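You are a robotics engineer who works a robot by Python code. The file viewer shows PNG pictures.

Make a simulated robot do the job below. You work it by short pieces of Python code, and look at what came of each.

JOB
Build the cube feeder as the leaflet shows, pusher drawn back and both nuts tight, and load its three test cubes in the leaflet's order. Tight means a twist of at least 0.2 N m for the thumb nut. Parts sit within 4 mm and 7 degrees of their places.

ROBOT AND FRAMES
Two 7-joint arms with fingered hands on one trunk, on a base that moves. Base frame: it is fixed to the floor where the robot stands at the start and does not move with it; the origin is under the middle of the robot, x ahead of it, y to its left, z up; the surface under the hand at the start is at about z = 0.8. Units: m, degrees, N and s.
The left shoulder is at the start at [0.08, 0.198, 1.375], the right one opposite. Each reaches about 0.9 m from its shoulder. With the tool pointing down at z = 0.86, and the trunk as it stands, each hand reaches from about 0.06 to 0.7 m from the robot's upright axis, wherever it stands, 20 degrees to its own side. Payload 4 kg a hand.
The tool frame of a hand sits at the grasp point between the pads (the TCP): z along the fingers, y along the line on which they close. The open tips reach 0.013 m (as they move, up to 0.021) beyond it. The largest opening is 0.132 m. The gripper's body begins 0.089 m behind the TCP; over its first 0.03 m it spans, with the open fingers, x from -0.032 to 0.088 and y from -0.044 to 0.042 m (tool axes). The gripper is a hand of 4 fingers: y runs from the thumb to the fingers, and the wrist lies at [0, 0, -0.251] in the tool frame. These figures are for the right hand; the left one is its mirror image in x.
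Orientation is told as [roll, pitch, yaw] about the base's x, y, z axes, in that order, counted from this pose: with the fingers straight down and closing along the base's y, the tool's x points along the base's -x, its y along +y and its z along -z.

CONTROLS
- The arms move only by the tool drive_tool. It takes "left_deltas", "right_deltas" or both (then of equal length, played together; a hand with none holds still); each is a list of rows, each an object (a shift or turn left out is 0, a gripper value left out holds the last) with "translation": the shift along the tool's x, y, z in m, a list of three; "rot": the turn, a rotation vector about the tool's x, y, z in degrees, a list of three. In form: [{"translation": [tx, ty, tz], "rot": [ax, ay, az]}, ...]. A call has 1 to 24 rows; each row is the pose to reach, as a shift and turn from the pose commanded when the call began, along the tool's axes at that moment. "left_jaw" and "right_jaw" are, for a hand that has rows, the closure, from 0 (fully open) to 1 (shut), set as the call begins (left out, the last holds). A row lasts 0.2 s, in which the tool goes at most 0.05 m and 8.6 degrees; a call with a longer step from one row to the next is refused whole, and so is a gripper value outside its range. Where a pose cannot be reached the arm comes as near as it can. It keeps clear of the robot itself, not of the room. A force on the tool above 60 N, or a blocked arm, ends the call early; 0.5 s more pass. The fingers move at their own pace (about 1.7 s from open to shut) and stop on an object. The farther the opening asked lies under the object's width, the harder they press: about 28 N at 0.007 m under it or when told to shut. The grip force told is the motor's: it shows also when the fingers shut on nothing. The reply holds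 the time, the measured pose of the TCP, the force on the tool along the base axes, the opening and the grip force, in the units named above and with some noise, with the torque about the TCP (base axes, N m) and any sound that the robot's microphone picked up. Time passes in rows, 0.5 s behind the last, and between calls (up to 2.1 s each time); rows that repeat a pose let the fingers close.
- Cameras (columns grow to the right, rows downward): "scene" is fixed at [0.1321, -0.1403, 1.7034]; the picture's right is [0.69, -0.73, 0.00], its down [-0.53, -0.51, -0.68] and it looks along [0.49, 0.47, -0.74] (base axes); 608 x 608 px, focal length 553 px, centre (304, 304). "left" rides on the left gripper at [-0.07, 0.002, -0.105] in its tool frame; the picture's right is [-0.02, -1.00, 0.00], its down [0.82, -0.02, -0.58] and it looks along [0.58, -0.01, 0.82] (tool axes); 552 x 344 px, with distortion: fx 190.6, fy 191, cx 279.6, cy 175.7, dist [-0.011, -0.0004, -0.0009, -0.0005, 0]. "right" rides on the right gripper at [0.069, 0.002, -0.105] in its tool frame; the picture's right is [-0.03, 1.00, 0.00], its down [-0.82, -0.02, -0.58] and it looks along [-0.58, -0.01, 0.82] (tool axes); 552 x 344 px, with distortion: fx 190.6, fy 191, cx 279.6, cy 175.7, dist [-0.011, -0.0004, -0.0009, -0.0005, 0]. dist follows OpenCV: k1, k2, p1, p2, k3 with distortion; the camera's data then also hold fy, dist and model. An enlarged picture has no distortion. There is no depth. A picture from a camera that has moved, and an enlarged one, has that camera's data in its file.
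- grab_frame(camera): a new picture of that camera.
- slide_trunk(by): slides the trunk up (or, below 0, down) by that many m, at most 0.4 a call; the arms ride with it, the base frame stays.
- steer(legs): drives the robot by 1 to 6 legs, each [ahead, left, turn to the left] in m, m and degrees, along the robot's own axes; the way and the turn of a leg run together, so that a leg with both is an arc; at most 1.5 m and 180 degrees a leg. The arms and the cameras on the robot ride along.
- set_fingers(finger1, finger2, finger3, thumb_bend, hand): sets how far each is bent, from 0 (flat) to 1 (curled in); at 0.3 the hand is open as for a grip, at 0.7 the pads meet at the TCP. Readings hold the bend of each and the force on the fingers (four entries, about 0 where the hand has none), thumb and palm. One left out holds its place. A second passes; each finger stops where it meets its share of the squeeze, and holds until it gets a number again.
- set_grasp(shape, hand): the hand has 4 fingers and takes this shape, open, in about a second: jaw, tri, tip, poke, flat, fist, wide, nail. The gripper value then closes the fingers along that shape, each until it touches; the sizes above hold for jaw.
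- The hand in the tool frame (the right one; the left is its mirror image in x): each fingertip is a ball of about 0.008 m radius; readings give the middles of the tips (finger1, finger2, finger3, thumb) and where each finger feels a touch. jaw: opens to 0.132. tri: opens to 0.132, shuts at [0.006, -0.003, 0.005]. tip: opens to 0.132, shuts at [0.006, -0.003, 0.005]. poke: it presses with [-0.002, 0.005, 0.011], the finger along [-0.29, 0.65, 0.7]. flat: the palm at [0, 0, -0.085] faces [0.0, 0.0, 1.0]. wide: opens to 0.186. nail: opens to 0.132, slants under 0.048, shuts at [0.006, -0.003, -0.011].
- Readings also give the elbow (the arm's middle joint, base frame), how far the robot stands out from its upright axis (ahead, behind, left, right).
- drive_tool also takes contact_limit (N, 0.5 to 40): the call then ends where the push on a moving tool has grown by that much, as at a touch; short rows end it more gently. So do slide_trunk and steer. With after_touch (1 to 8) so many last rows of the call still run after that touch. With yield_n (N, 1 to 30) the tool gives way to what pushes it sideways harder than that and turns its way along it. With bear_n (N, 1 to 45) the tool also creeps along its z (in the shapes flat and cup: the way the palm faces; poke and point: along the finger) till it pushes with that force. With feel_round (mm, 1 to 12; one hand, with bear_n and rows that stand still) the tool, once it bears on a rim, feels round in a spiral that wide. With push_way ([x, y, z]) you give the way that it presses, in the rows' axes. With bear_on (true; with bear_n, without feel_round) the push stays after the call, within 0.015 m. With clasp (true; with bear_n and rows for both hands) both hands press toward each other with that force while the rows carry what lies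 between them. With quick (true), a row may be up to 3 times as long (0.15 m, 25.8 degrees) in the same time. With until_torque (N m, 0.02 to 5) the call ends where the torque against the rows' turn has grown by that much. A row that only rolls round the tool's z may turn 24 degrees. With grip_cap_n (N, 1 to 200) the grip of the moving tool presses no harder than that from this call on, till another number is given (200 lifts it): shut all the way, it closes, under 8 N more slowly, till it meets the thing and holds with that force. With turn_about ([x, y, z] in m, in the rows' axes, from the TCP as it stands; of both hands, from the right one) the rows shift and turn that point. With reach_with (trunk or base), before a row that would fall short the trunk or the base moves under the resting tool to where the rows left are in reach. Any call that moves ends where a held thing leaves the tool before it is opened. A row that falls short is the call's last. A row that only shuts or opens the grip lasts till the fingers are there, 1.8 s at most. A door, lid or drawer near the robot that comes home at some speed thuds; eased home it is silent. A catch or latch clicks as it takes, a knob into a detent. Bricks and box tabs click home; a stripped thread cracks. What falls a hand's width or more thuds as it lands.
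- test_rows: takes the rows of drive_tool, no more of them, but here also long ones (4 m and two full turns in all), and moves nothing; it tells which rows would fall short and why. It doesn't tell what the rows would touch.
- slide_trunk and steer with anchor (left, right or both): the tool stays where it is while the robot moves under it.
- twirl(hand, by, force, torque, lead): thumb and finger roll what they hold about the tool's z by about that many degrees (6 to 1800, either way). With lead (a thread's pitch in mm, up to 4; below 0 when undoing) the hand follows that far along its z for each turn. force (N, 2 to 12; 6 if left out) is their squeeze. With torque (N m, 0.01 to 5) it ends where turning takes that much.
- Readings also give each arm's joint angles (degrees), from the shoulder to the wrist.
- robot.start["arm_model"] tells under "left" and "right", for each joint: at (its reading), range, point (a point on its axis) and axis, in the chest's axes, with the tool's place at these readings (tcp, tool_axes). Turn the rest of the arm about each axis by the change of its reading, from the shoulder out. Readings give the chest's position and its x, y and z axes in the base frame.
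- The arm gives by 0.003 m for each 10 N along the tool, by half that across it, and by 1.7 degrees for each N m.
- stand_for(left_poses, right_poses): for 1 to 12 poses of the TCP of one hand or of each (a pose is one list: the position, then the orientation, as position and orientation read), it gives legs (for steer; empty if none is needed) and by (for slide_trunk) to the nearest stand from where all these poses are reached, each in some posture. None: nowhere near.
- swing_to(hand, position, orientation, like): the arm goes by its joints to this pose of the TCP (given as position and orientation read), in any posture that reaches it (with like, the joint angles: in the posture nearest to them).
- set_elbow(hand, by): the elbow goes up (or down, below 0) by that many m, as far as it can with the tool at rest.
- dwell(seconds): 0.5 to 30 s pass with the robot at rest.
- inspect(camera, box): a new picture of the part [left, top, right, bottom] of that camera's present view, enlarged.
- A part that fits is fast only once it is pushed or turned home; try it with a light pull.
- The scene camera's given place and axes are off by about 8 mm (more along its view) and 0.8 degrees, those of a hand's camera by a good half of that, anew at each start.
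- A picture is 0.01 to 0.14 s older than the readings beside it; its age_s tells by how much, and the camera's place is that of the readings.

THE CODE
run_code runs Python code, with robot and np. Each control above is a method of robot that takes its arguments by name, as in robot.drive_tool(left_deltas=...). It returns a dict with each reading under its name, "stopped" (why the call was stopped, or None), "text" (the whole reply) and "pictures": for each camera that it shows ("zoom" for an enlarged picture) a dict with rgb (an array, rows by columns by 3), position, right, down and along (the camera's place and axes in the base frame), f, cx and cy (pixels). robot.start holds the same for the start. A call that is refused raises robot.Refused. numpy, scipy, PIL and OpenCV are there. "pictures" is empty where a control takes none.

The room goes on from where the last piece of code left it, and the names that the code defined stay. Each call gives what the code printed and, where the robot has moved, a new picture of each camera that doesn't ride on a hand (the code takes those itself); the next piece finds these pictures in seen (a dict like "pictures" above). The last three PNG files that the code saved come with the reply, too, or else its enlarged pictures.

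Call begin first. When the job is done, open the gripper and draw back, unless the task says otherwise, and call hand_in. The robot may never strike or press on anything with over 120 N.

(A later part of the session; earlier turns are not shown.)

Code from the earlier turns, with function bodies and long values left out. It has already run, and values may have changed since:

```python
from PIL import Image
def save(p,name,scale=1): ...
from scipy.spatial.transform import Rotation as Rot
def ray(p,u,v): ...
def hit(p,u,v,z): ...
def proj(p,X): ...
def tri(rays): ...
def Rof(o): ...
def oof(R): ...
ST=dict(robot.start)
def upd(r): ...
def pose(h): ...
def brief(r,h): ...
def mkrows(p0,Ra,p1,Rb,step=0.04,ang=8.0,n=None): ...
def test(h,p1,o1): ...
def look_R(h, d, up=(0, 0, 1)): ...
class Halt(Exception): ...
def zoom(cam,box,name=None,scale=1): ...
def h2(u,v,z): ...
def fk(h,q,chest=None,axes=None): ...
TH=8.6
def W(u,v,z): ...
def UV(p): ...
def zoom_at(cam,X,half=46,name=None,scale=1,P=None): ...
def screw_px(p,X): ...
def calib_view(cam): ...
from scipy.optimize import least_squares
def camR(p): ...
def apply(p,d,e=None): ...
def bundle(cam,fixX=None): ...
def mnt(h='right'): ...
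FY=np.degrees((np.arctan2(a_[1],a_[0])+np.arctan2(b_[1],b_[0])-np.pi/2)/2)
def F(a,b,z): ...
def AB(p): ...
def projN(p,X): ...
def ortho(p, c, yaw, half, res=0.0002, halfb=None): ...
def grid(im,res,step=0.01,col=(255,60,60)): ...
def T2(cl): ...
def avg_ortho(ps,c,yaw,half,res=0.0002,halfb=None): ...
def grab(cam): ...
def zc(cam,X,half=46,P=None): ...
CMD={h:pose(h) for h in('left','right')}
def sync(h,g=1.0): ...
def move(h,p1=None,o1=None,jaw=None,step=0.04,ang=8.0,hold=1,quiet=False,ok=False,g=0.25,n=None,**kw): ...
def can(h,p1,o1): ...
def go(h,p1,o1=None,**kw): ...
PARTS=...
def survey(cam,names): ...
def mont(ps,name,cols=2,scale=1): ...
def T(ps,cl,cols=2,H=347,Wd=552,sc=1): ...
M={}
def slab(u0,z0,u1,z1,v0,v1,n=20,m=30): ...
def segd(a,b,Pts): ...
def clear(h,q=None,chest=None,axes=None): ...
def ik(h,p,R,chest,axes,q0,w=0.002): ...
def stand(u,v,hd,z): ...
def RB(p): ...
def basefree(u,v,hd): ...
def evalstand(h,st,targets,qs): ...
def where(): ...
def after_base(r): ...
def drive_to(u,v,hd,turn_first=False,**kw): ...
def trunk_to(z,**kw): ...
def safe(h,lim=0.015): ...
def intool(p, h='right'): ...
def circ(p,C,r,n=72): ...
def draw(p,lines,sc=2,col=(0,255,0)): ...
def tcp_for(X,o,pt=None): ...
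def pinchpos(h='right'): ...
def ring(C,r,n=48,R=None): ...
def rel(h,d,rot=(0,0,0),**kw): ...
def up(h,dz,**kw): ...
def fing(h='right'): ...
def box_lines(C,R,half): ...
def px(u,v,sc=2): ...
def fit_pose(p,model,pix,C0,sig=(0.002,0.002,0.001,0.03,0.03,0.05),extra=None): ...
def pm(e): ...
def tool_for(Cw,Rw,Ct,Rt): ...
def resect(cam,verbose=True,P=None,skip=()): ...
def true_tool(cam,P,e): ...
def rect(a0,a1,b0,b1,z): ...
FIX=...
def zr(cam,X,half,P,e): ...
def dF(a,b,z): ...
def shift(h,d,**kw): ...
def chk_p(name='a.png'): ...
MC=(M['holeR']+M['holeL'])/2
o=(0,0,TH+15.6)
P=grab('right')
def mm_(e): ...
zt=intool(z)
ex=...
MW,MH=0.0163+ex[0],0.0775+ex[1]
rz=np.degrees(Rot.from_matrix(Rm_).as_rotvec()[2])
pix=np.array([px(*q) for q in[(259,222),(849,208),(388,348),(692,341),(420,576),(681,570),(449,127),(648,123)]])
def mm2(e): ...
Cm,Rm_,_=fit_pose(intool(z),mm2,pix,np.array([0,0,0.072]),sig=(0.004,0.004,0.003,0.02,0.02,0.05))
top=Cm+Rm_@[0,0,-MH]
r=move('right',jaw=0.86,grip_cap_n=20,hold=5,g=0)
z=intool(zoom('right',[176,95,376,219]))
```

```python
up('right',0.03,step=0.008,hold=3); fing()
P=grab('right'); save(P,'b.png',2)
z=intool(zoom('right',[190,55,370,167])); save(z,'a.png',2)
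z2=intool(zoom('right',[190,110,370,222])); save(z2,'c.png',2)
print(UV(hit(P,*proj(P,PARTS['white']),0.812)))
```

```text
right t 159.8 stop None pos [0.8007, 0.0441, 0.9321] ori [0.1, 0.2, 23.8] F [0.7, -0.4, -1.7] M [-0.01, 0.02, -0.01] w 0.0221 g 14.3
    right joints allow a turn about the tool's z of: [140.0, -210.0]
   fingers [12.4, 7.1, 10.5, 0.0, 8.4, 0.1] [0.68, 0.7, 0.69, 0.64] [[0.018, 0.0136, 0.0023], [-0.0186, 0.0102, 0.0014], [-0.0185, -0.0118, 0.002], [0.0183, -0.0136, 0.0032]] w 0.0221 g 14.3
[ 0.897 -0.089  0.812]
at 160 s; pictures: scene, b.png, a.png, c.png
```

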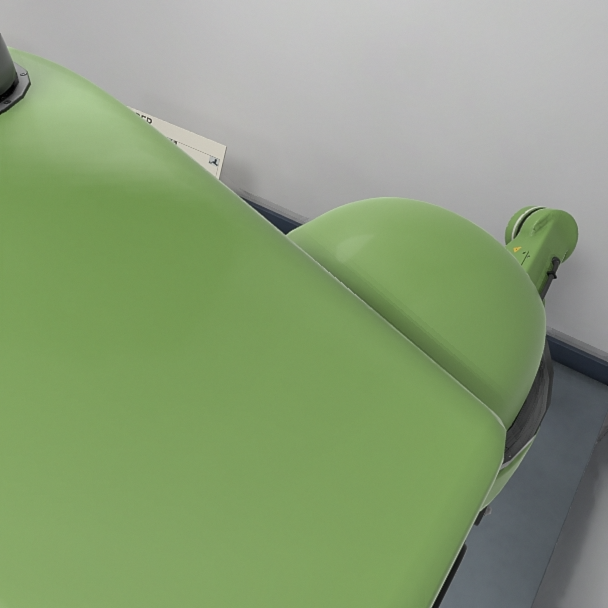

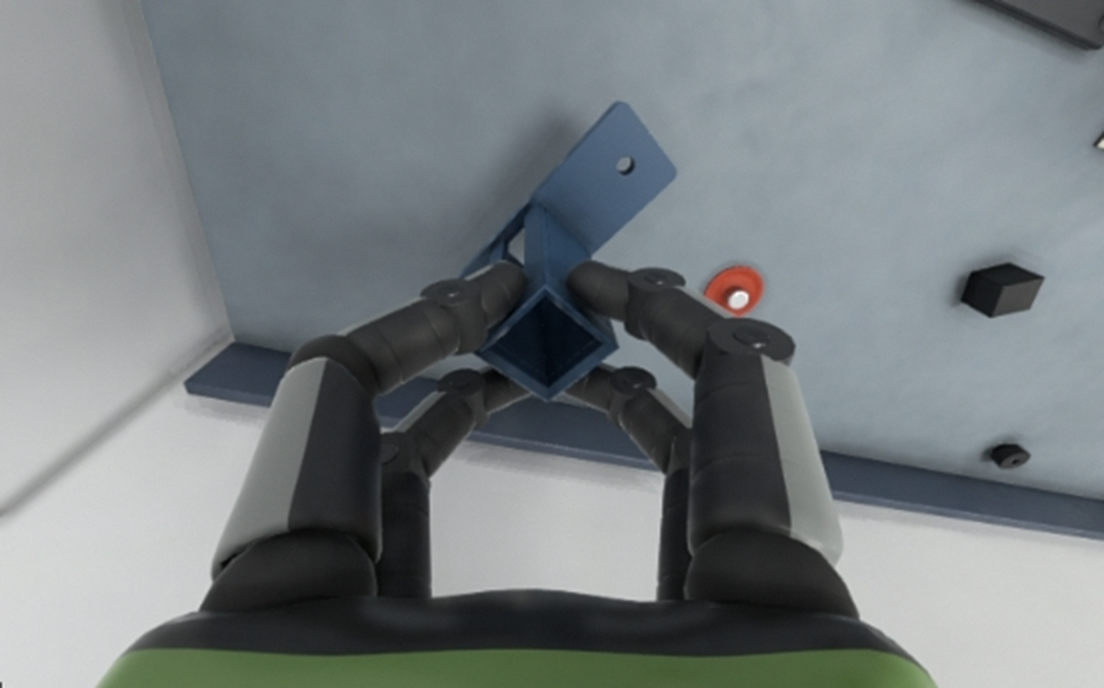

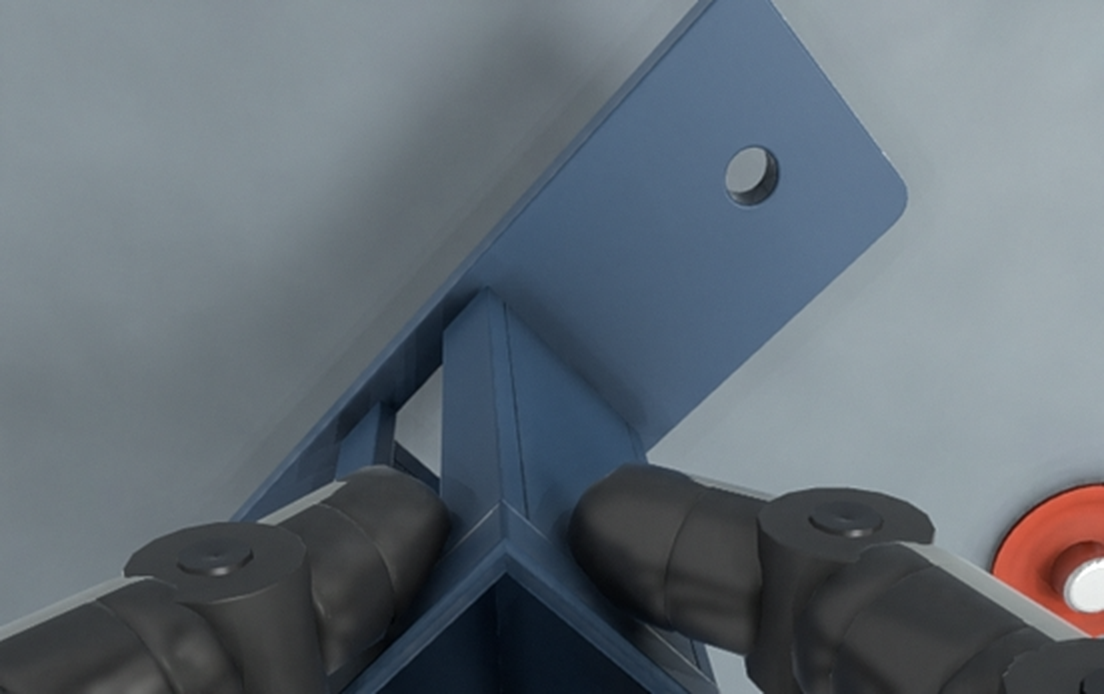

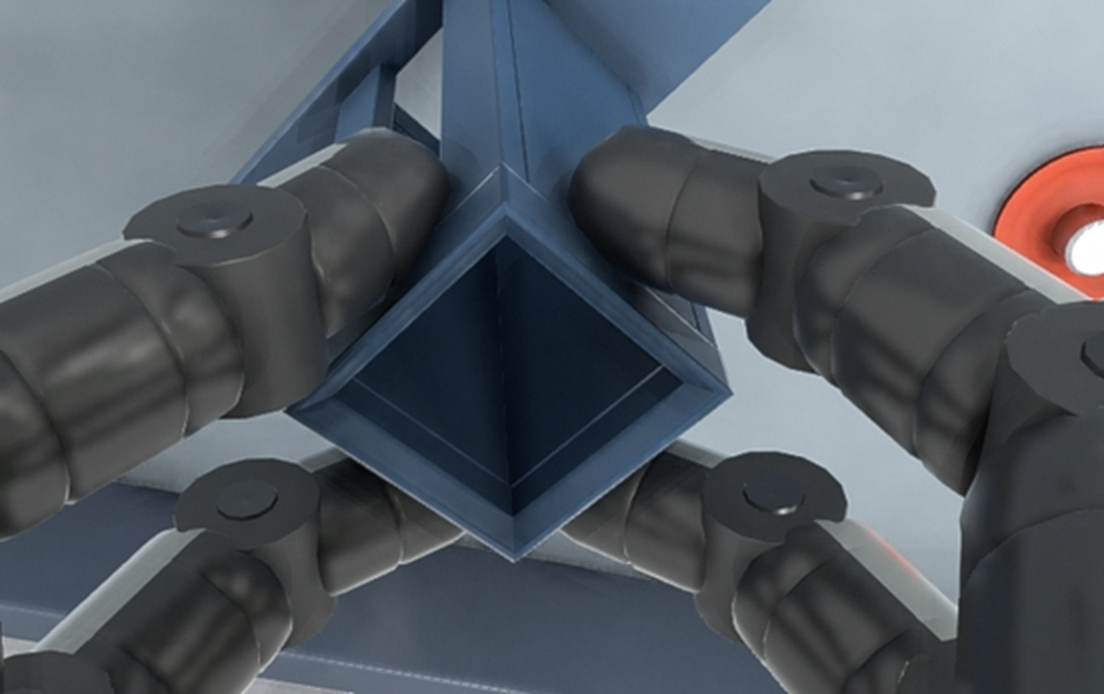

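```python
def fit_multi(obs,C0,R0_,sig=(0.004,0.004,0.004,0.1,0.1,0.3)):
    def res(x):
        R=Rot.from_rotvec(x[3:6]).as_matrix()@R0_; out=[]
        for p,m,q in obs: out+=list((projN(p,C0+x[:3]+R@np.array(m,float))-q)/1.0)
        return np.r_[out,x/np.array(sig)]
    s=least_squares(res,np.zeros(6),x_scale=0.001); R=Rot.from_rotvec(s.x[3:6]).as_matrix()@R0_
    sd=np.sqrt(np.diag(np.linalg.inv(s.jac.T@s.jac)))
    print('fit C',C0+s.x[:3],'zyx',Rot.from_matrix(R).as_euler('zyx',degrees=True).round(2),'sd',(sd[:3]*1e3).round(2),np.degrees(sd[3:]).round(2),'res',s.fun[:-6].round(1))
    return C0+s.x[:3],R
w,H=MW,MH
obs=[(z,[0,0.053,0],px(752,175)),(z,[w,w,0],px(488,286)),(z,[-w,w,0],px(638,428)),(z2,[w,w,-H],px(504,209)),(z2,[-w,w,-H],px(734,393)),(z2,[-w,-w,-H],px(514,562)),(z2,[w,-w,-H],px(284,411))]
Cm,Rmag=fit_multi(obs,np.array([0,0,0.072]),Rot.from_euler('z',-45,degrees=True).as_matrix())
def mag_lines(C,R):
    L=box_lines(C+R@[0,0,-H/2],R,np.array([w,w,H/2]))+box_lines(C+R@[0,0,0.004],R,np.array([0.0205,0.0685,0.004]))
    return L+[ring(C+R@[0,s*0.053,dz],0.00365,R=R) for s in(1,-1) for dz in(0,0.008)]
upd(robot.dwell(seconds=5)); fing()
z3=intool(zoom('right',[170,45,390,205])); save({'rgb':draw(z3,mag_lines(Cm,Rmag))},'a.png')
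```

```text
fit C [ 0.0048 -0.0063  0.0702] zyx [-44.1    2.87   3.63] sd [0.23 0.19 0.41] [0.17 0.19 0.25] res [-0.2 -0.2 -0.6 -1.5  1.   1.9  0.2 -1.4 -1.5  1.1  0.5 -0.8  0.8  1.2]
   fingers [12.5, 6.9, 10.0, 0.1, 8.4, 0.0] [0.68, 0.7, 0.69, 0.64] [[0.018, 0.0132, 0.002], [-0.0182, 0.0097, 0.0021], [-0.0185, -0.0118, 0.002], [0.0183, -0.0136, 0.0032]] w 0.0221 g 14.2
at 165 s; pictures: scene, a.png
```

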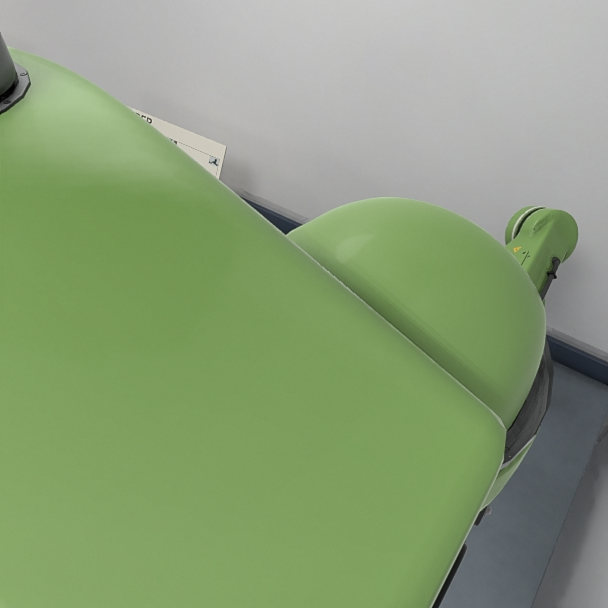

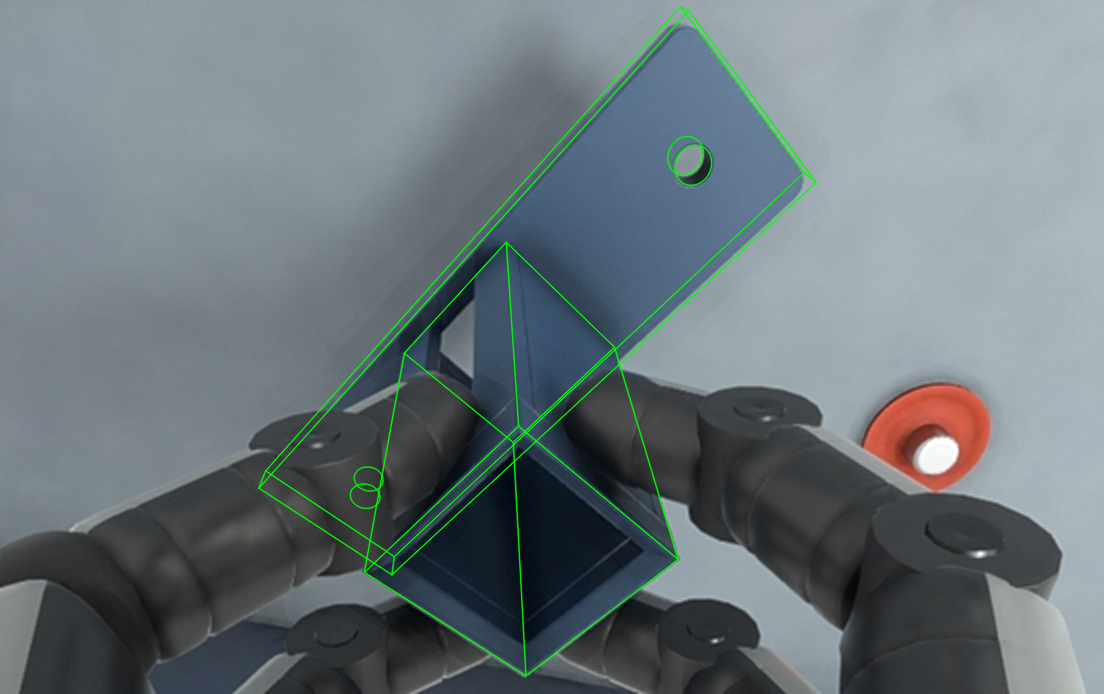

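```python
RwM=Rof([0,0,FY])
p,R=tool_for(F(-0.02,0,0.858+0.008+0.03),RwM,Cm,Rmag); print(UV(p),oof(R))
go('right',W(0.76,-0.05,0.985),step=0.015,quiet=True)
go('right',p+[0,0,0.015],R,step=0.015,ang=4,quiet=True); safe('right')
go('right',p,R,step=0.008,hold=3); safe('right'); fing()
e,P=resect('right'); pt,Rt=true_tool('right',P,e); print('mag',AB(pt+Rt@Cm),oof(Rt@Rmag))
z=zr('right',F(-0.02,0.02,0.90),120,P,e); save({'rgb':draw(z,FIX+mag_lines(pt+Rt@Cm,Rt@Rmag))},'a.png'); save(P,'b.png',2)
```

```text
[0.5509 0.0854 0.9666] [  3.6296  -2.8702 -35.4932]
   clear 0.069 0.357 0.143 q [-33.7, -22.5, 45.9, 95.3, 114.0, 152.1, 102.8] chest z 1.414
right t 171.3 stop None pos [0.5299, 0.1665, 0.9671] ori [3.6, -2.9, -35.2] F [-0.8, 0.3, -1.5] M [-0.02, -0.01, 0.0] w 0.0222 g 15.3
    right joints allow a turn about the tool's z of: [80.0, -300.0]
   clear 0.066 0.358 0.145 q [-33.7, -20.8, 41.2, 96.7, 117.5, 148.3, 106.0] chest z 1.414
   fingers [13.4, 6.6, 10.1, 0.2, 7.5, 0.1] [0.68, 0.7, 0.69, 0.64] [[0.0179, 0.0125, 0.0015], [-0.0178, 0.009, 0.0016], [-0.0185, -0.0118, 0.002], [0.019, -0.0139, 0.0016]] w 0.0222 g 15.3
   resect [0, 1, 2] mm [ 0.21 -0.2   0.13] deg [-0.05  0.01 -0.01] cost 0.5
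mag [-0.0197 -0.0004  0.8957] [-0.0468 -0.0042  8.9967]
at 171 s; pictures: scene, a.png, b.png
```

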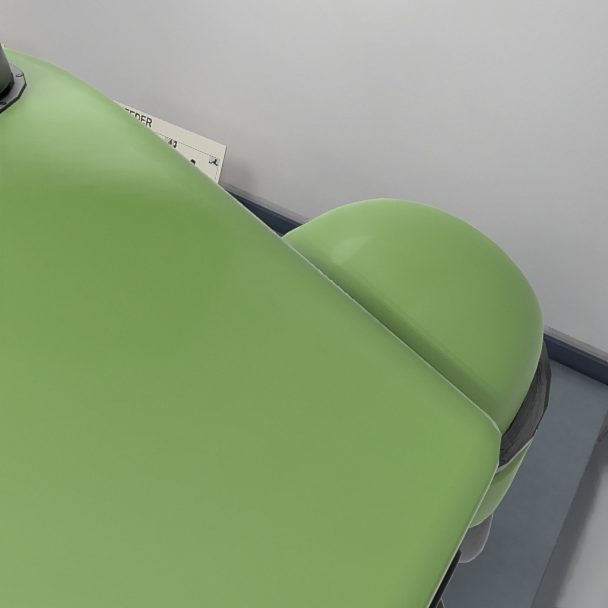

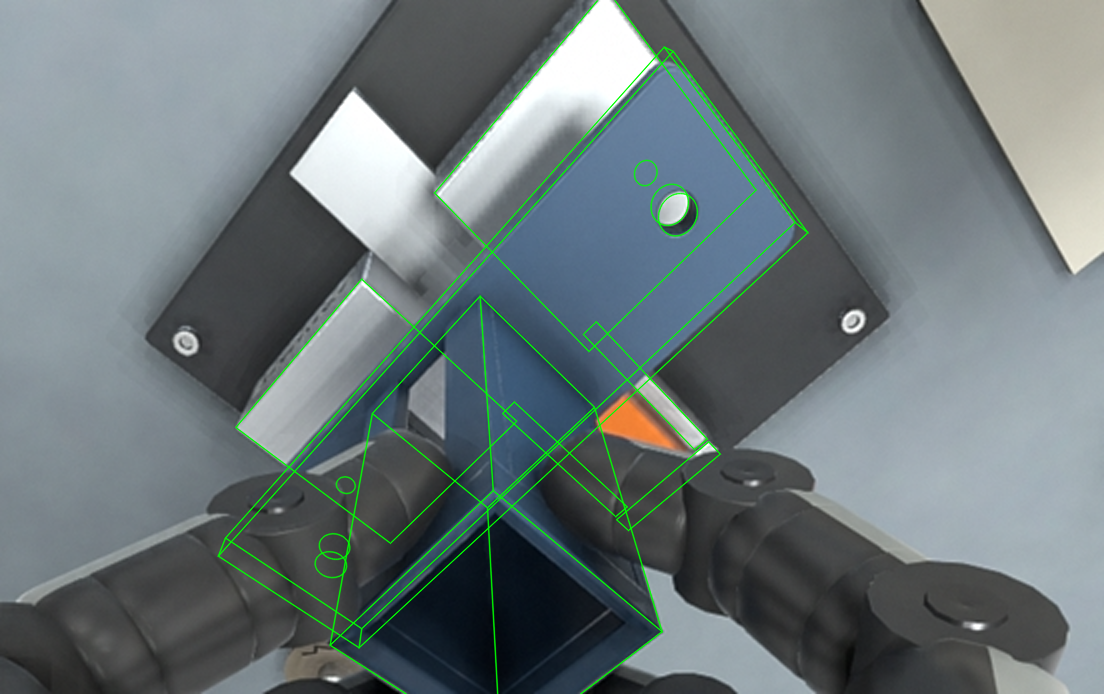

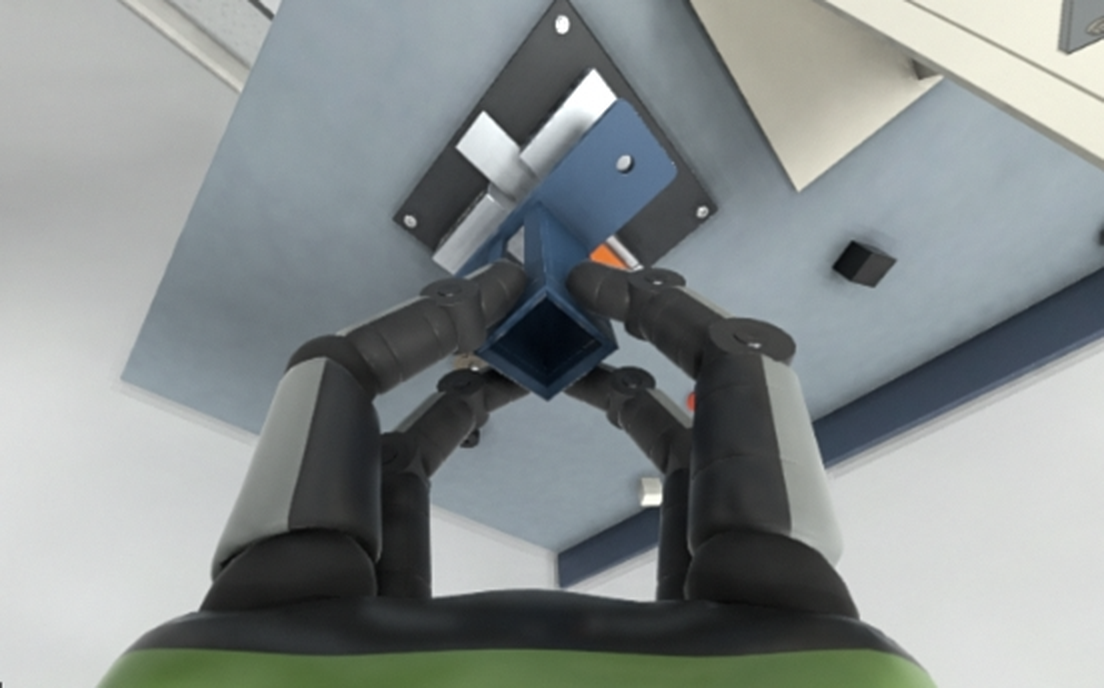

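```python
def servo(Ct,Rt_obj,Cw,Rw,h='right',dz=True,**kw):
    e,P=resect(h); pt,Rt=true_tool(h,P,e); pw,Rw_=tool_for(Cw,Rw,Ct,Rt_obj)
    print('   obj',AB(pt+Rt@Ct),oof(Rt@Rt_obj).round(2),'err mm',((pw-pt)*1e3).round(1))
    d=pw-pt
    if not dz: d[2]=0
    kw.setdefault('hold',3); kw.setdefault('step',0.005); kw.setdefault('quiet',True)
    return move(h,CMD[h][0]+d,Rw_@Rt.T@CMD[h][1],g=0,**kw)
def chk_m(name='a.png'):
    e,P=resect('right'); pt,Rt=true_tool('right',P,e); C=pt+Rt@Cm; R=Rt@Rmag
    print('holes',AB(C+R@[0,0.053,0.008]),AB(C+R@[0,-0.053,0.008]),oof(R).round(2))
    z=zr('right',F(-0.02,0.053,0.865),46,P,e); z2=zr('right',F(-0.02,0.02,0.88),120,P,e)
    mont([draw(z,FIX+mag_lines(C,R)),draw(z2,FIX+mag_lines(C,R))],name,cols=1); return z
servo(Cm,Rmag,F(-0.02,0,0.872),RwM)
servo(Cm,Rmag,F(-0.02,0,0.869),RwM,contact_limit=3)
z=chk_m()
```

```text
resect [0, 1, 2] mm [ 0.22 -0.19  0.08] deg [-0.05  0.02 -0.  ] cost 0.6
   obj [-0.0197 -0.0004  0.8956] [-0.05 -0.    9.  ] err mm [ -0.3   0.3 -23.6]
   resect [0, 1, 2] mm [ 0.61 -0.19 -0.01] deg [-0.05 -0.    0.04] cost 0.8
   obj [-0.0196  0.0003  0.8718] [ 0.05 -0.27  8.48] err mm [ 0.  -0.2 -2.8]
   resect [0, 1, 2] mm [-0.19 -0.44 -1.31] deg [-0.02  0.04  0.02] cost 2.2
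holes [-0.0198  0.0535  0.8605] [-0.0201 -0.0525  0.8606] [-0.05  0.31  8.44]
at 174 s; pictures: scene, a.png
```

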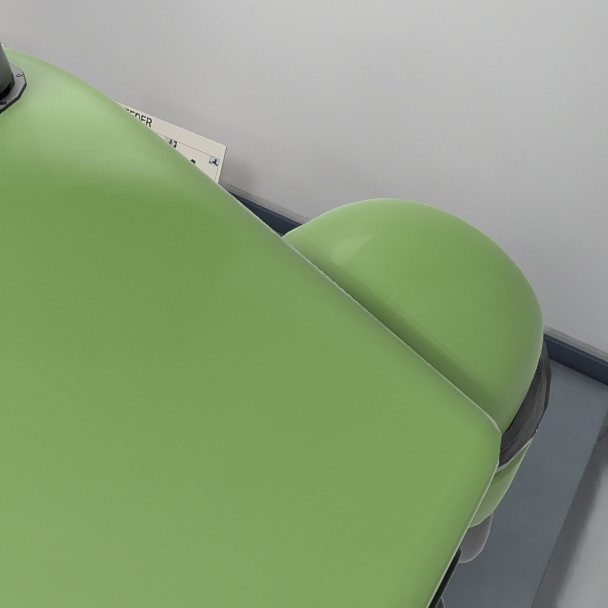

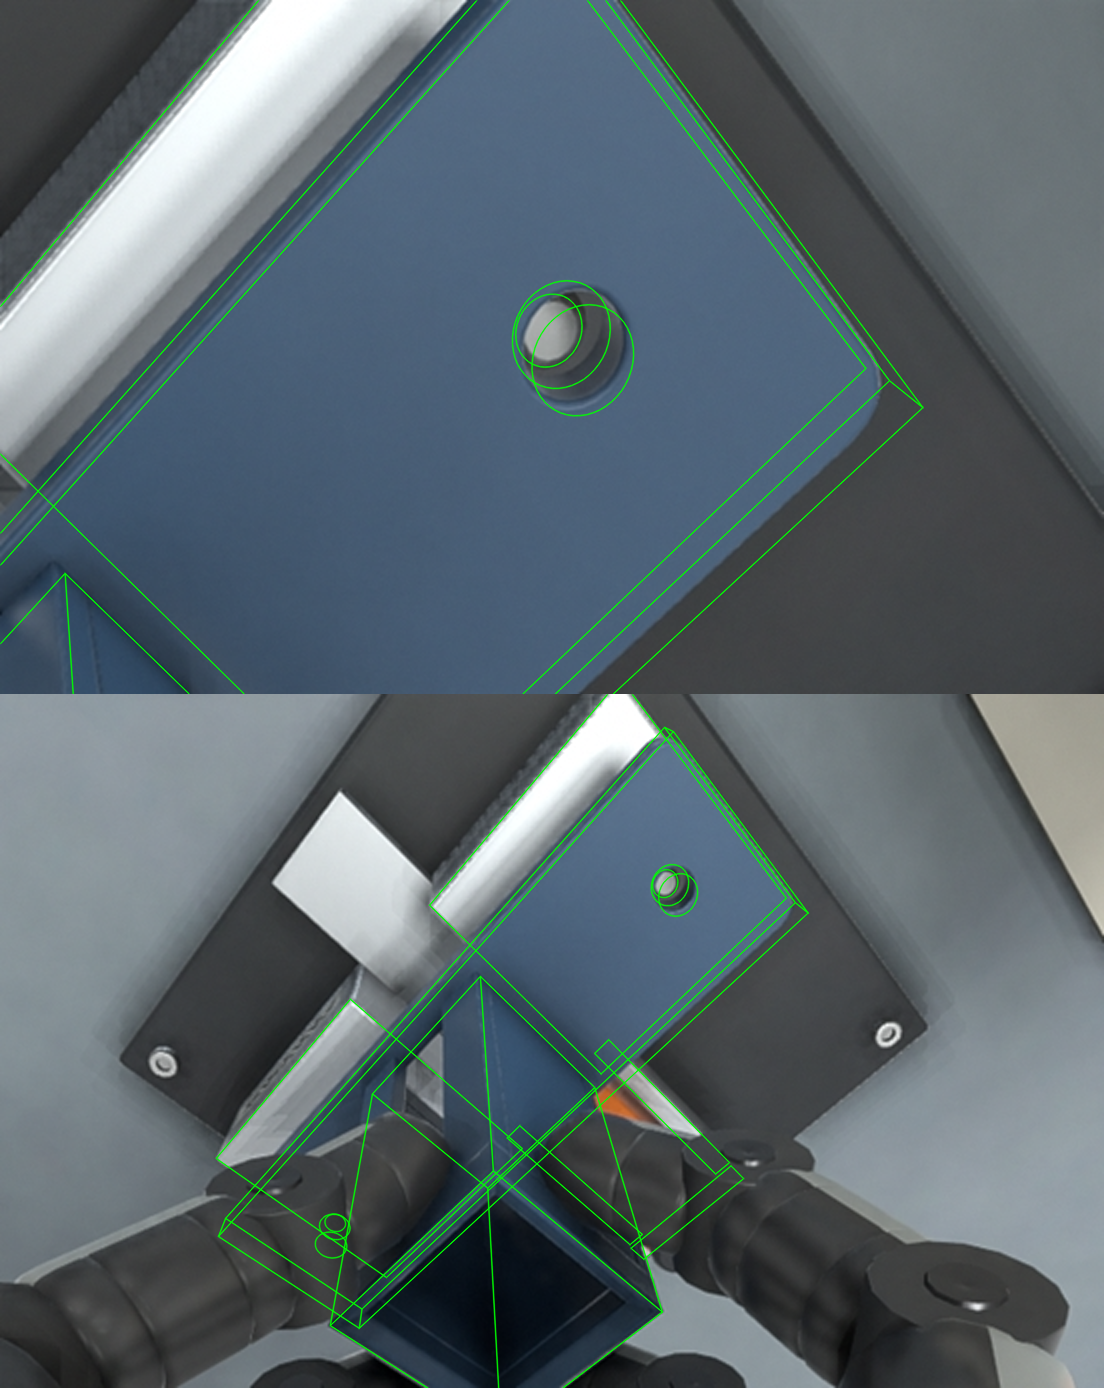

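```python
zt=intool(z)
obs=[(zt,[0,0.053,0],px(573,348)),(zt,[w,w,0],px(55,563)),(z2,[w,w,-H],px(504,209)),(z2,[-w,w,-H],px(734,393)),(z2,[-w,-w,-H],px(514,562)),(z2,[w,-w,-H],px(284,411))]
Cm,Rmag=fit_multi(obs,Cm,Rmag,sig=(0.002,0.002,0.001,0.02,0.02,0.01))
servo(Cm,Rmag,F(-0.02,0,0.868),RwM,contact_limit=3)
z=chk_m('b.png')
r=shift('right',[0,0,-0.008],step=0.001,hold=2,contact_limit=3,ok=True); print(ST.get('right_mean force'))
z=chk_m()
```

```text
fit C [ 0.0057 -0.007   0.0698] zyx [-44.12   3.31   4.17] sd [0.14 0.15 0.36] [0.14 0.17 0.2 ] res [ 0.6  0.1 -0.3  0.   0.3 -1.4 -1.3  0.5  0.4 -1.2  0.3  1.9]
   resect [0, 1, 2] mm [-0.2  -0.45 -1.31] deg [-0.02  0.04  0.01] cost 2.2
   obj [-0.0211  0.0006  0.8689] [-0.12  1.    8.43] err mm [-0.  -0.7 -0.9]
   resect [0, 1, 2] mm [ 0.51 -0.23 -1.07] deg [-0.06  0.04 -0.  ] cost 2.5
holes [-0.02    0.053   0.8607] [-0.0203 -0.053   0.8606] [ 0.05 -0.2   8.44]
right t 177.2 stop stopped in row 7 (right hand): the force on the tool changed by as much as was asked; the commanded pose now lies on the row's line, as far along as the tool got pos [0.5301, 0.1667, 0.936] ori [4.3, -3.4, -35.7] F [0.5, 1.4, 0.8] M [-0.06, -0.04, -0.03] w 0.0223 g 15.3
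    right joints allow a turn about the tool's z of: [60.0, -300.0] | stopped in row 7 (right hand): the force on the tool changed by as much as was asked; the commanded pose now lies on the row's line, as far along as the tool got
[-0.02, 0.1, -0.74]
   resect [0, 1, 2] mm [ 0.04 -0.47  0.64] deg [-0.08  0.02 -0.05] cost 1.9
holes [-0.0201  0.0531  0.8576] [-0.0203 -0.0529  0.8576] [-0.02 -0.15  8.46]
at 177 s; pictures: scene, b.png, a.png
```

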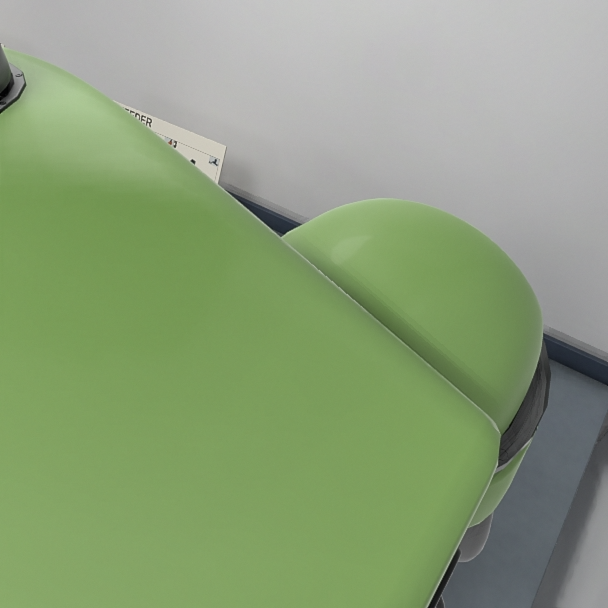

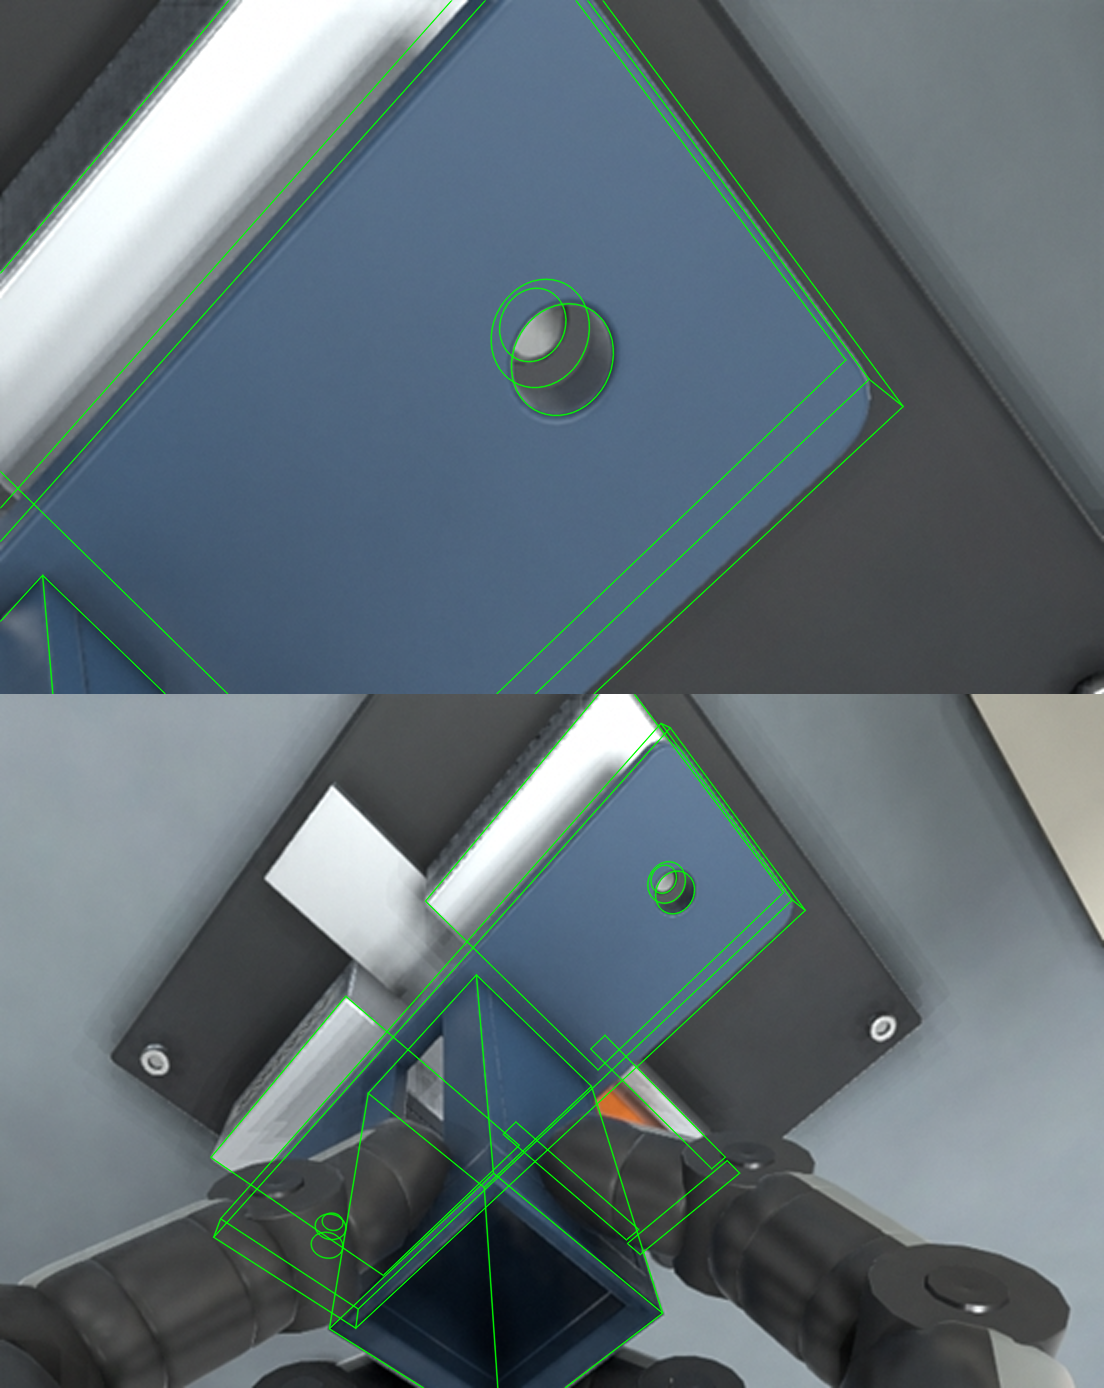

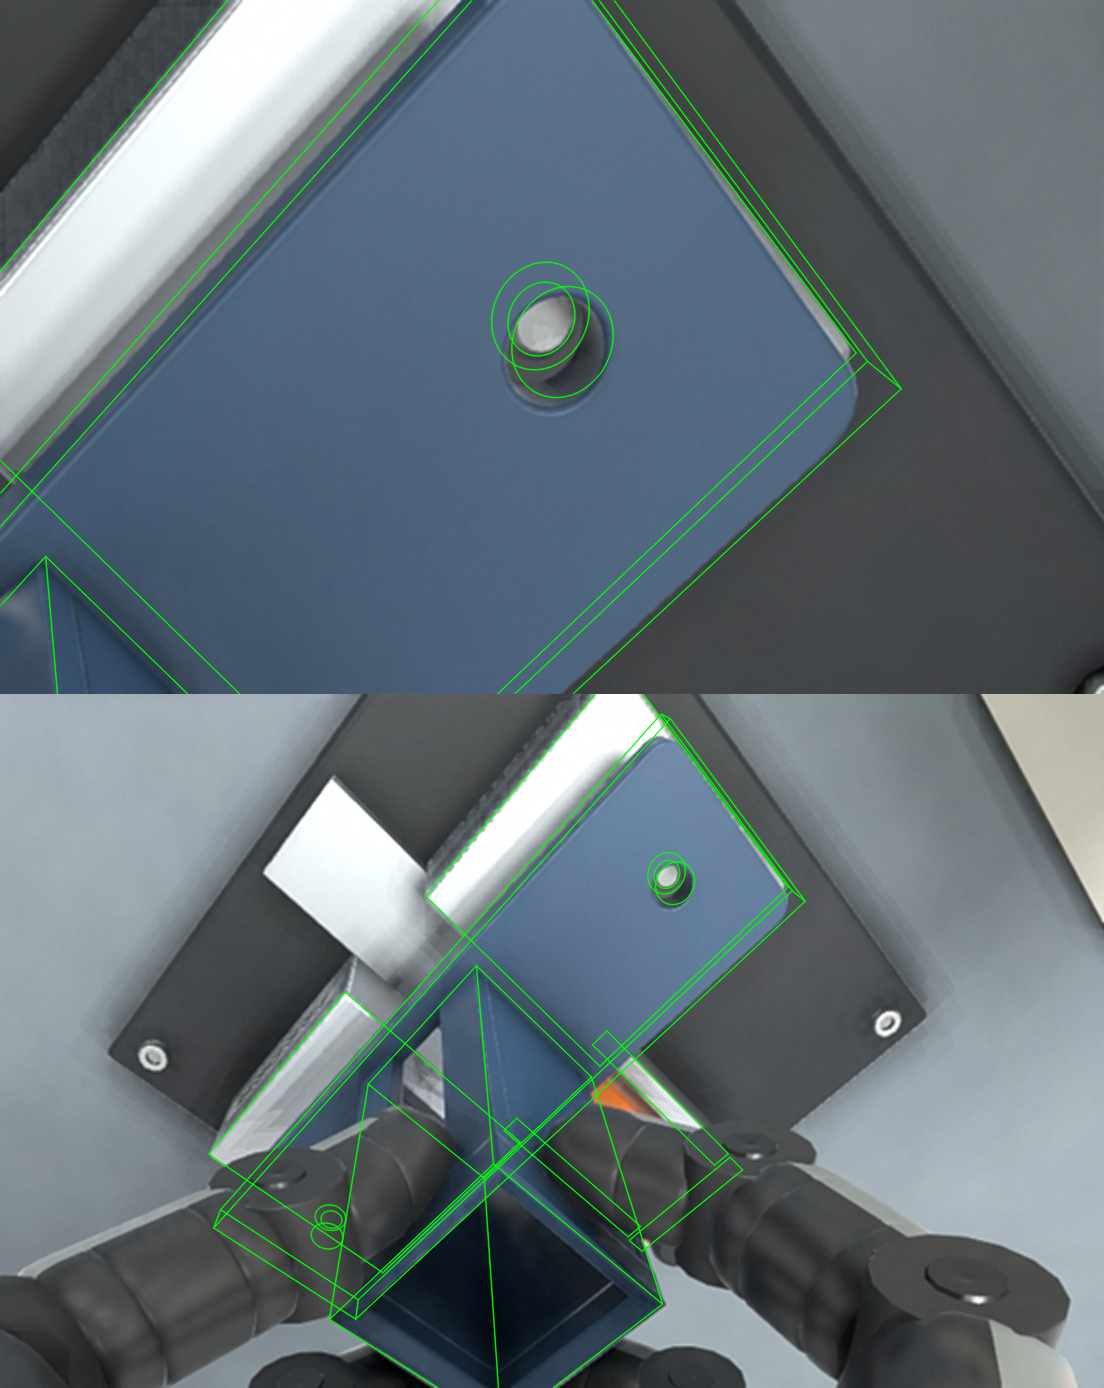

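```python
def swivel(h,axis_pt,angles,**kw):
    p,R=CMD[h]; down=R.T@np.array([0,0,-1.])
    rows=[dict(translation=[0,0,0],rot=list(map(float,-down*a))) for a in angles]   # a>0: counter-clockwise from above
    a={h+'_deltas':rows,'turn_about':list(map(float,R.T@(axis_pt-p)))}; a.update(kw)
    if 'bear_n' in kw: a['push_way']=list(map(float,down))
    r=upd(robot.drive_tool(**a)); sync(h); brief(r,h); return r
sync('right'); z0=CMD['right'][0][2]
r=swivel('right',F(-0.02,0.053,0.86),[0,0,0.3,0.6,0.9,0.9,0.6,0.3,0,-0.3,-0.6,-0.9,-0.9,-0.6,-0.3,0,0,0],bear_n=2.5)
print('sank',z0-CMD['right'][0][2],ST.get('right_mean force')); fing()
z=chk_m()
```

```text
right t 181.1 stop None pos [0.5305, 0.1662, 0.9359] ori [4.3, -3.3, -35.7] F [-0.1, 1.5, 0.8] M [0.02, -0.01, -0.02] w 0.0227 g 16.9
    right joints allow a turn about the tool's z of: [60.0, -300.0]
sank 0.00010000000000010001 [-0.51, 1.67, 1.16]
   fingers [16.2, 7.7, 11.4, 0.0, 8.4, 0.0] [0.68, 0.71, 0.69, 0.64] [[0.0177, 0.0139, 0.0017], [-0.0179, 0.01, 0.0014], [-0.0185, -0.0118, 0.002], [0.0187, -0.0122, 0.002]] w 0.0227 g 16.9
   resect [0, 1, 2] mm [ 0.4  -0.23  0.1 ] deg [-0.05  0.01 -0.01] cost 0.8
holes [-0.0201  0.0526  0.8578] [-0.0203 -0.0534  0.8574] [ 0.18 -0.05  8.48]
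at 181 s; pictures: scene, a.png
```

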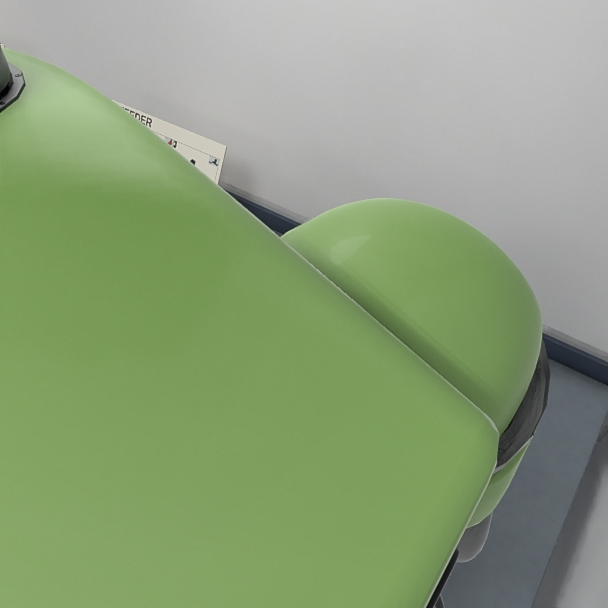

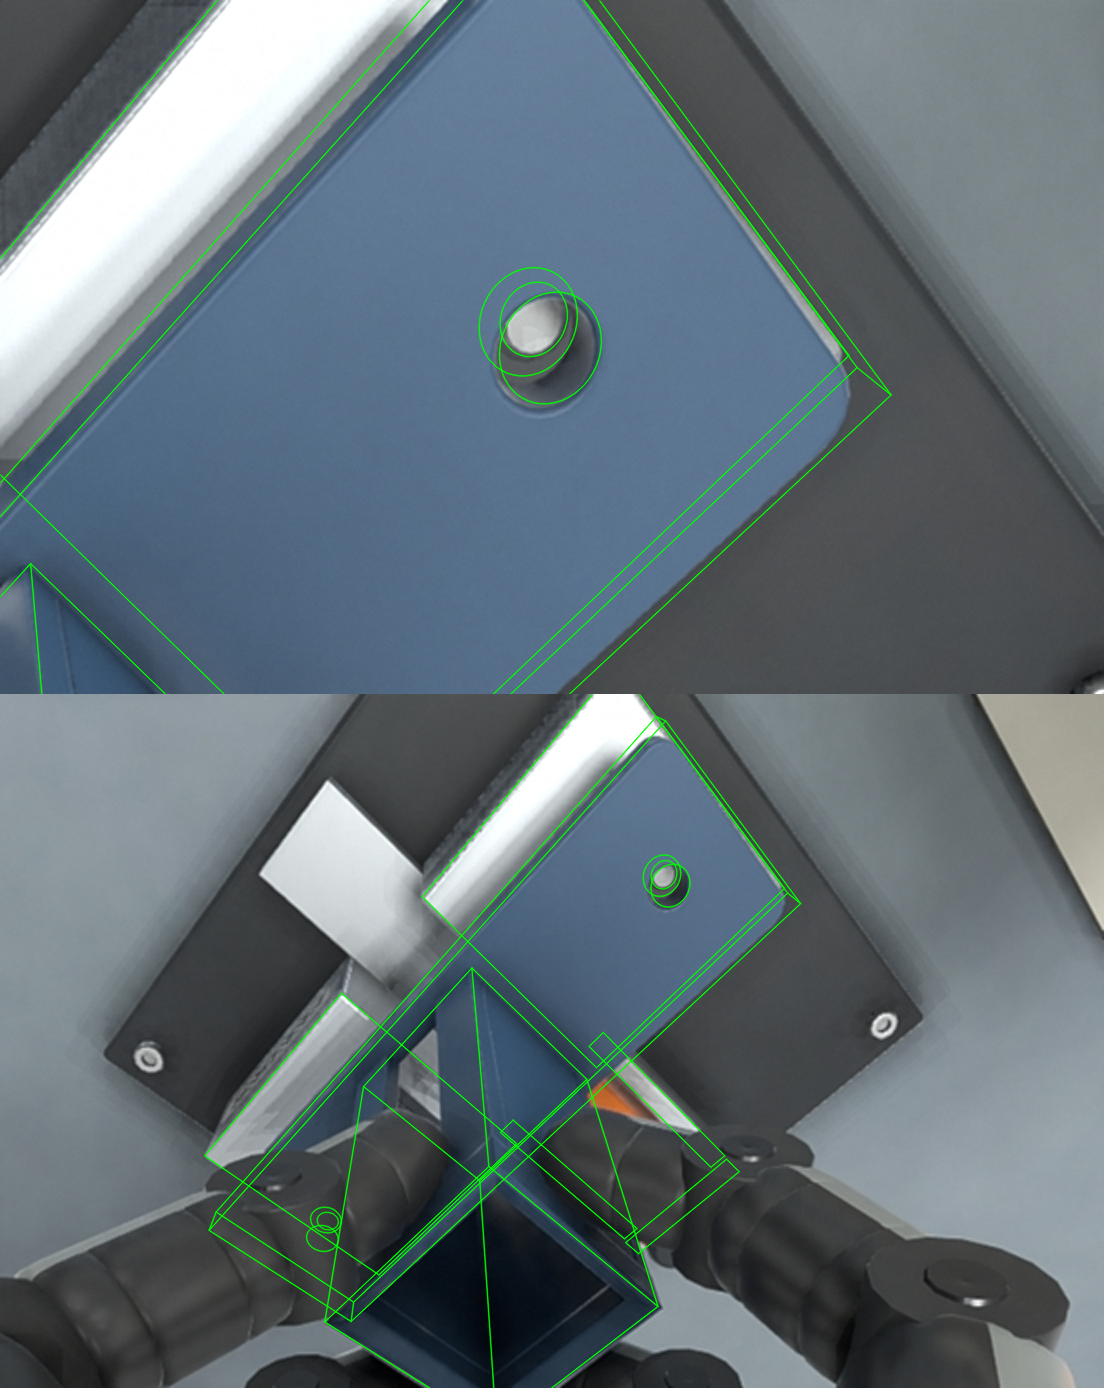

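```python
shift('right',[0,0,0.003],step=0.001,hold=3); print(ST.get('right_mean force'))
e,P=resect('right'); pt,Rt=true_tool('right',P,e); C=pt+Rt@Cm; R=Rt@Rmag; print(AB(C),oof(R))
zs=[zr('right',F(-0.035,b,0.868),50,P,e) for b in(0.05,0.0,-0.04)]+[zr('right',F(-0.01,0.05,0.868),50,P,e),zr('right',F(-0.02,0.0,0.945),60,P,e)]
Image.fromarray(grid(avg_ortho(zs[:4],F(-0.02,0,C[2]),FY,0.035,0.00014,0.075),0.00014)).save('a.png')
save({'rgb':draw(zs[2],FIX+mag_lines(C,R))},'b.png'); save({'rgb':draw(zs[4],FIX+mag_lines(C,R))},'c.png')
```

```text
right t 182.5 stop None pos [0.53, 0.1664, 0.9386] ori [4.3, -3.3, -35.7] F [0.5, 0.1, -0.9] M [-0.03, 0.01, 0.03] w 0.0227 g 16.1
    right joints allow a turn about the tool's z of: [60.0, -300.0]
[-0.25, 0.13, -0.8]
   resect [0, 1, 2] mm [ 0.45 -0.5   0.02] deg [-0.07  0.01  0.08] cost 1.6
[-0.0205 -0.      0.8679] [ 0.0574 -0.0045  8.4769]
at 183 s; pictures: scene, a.png, b.png, c.png
```

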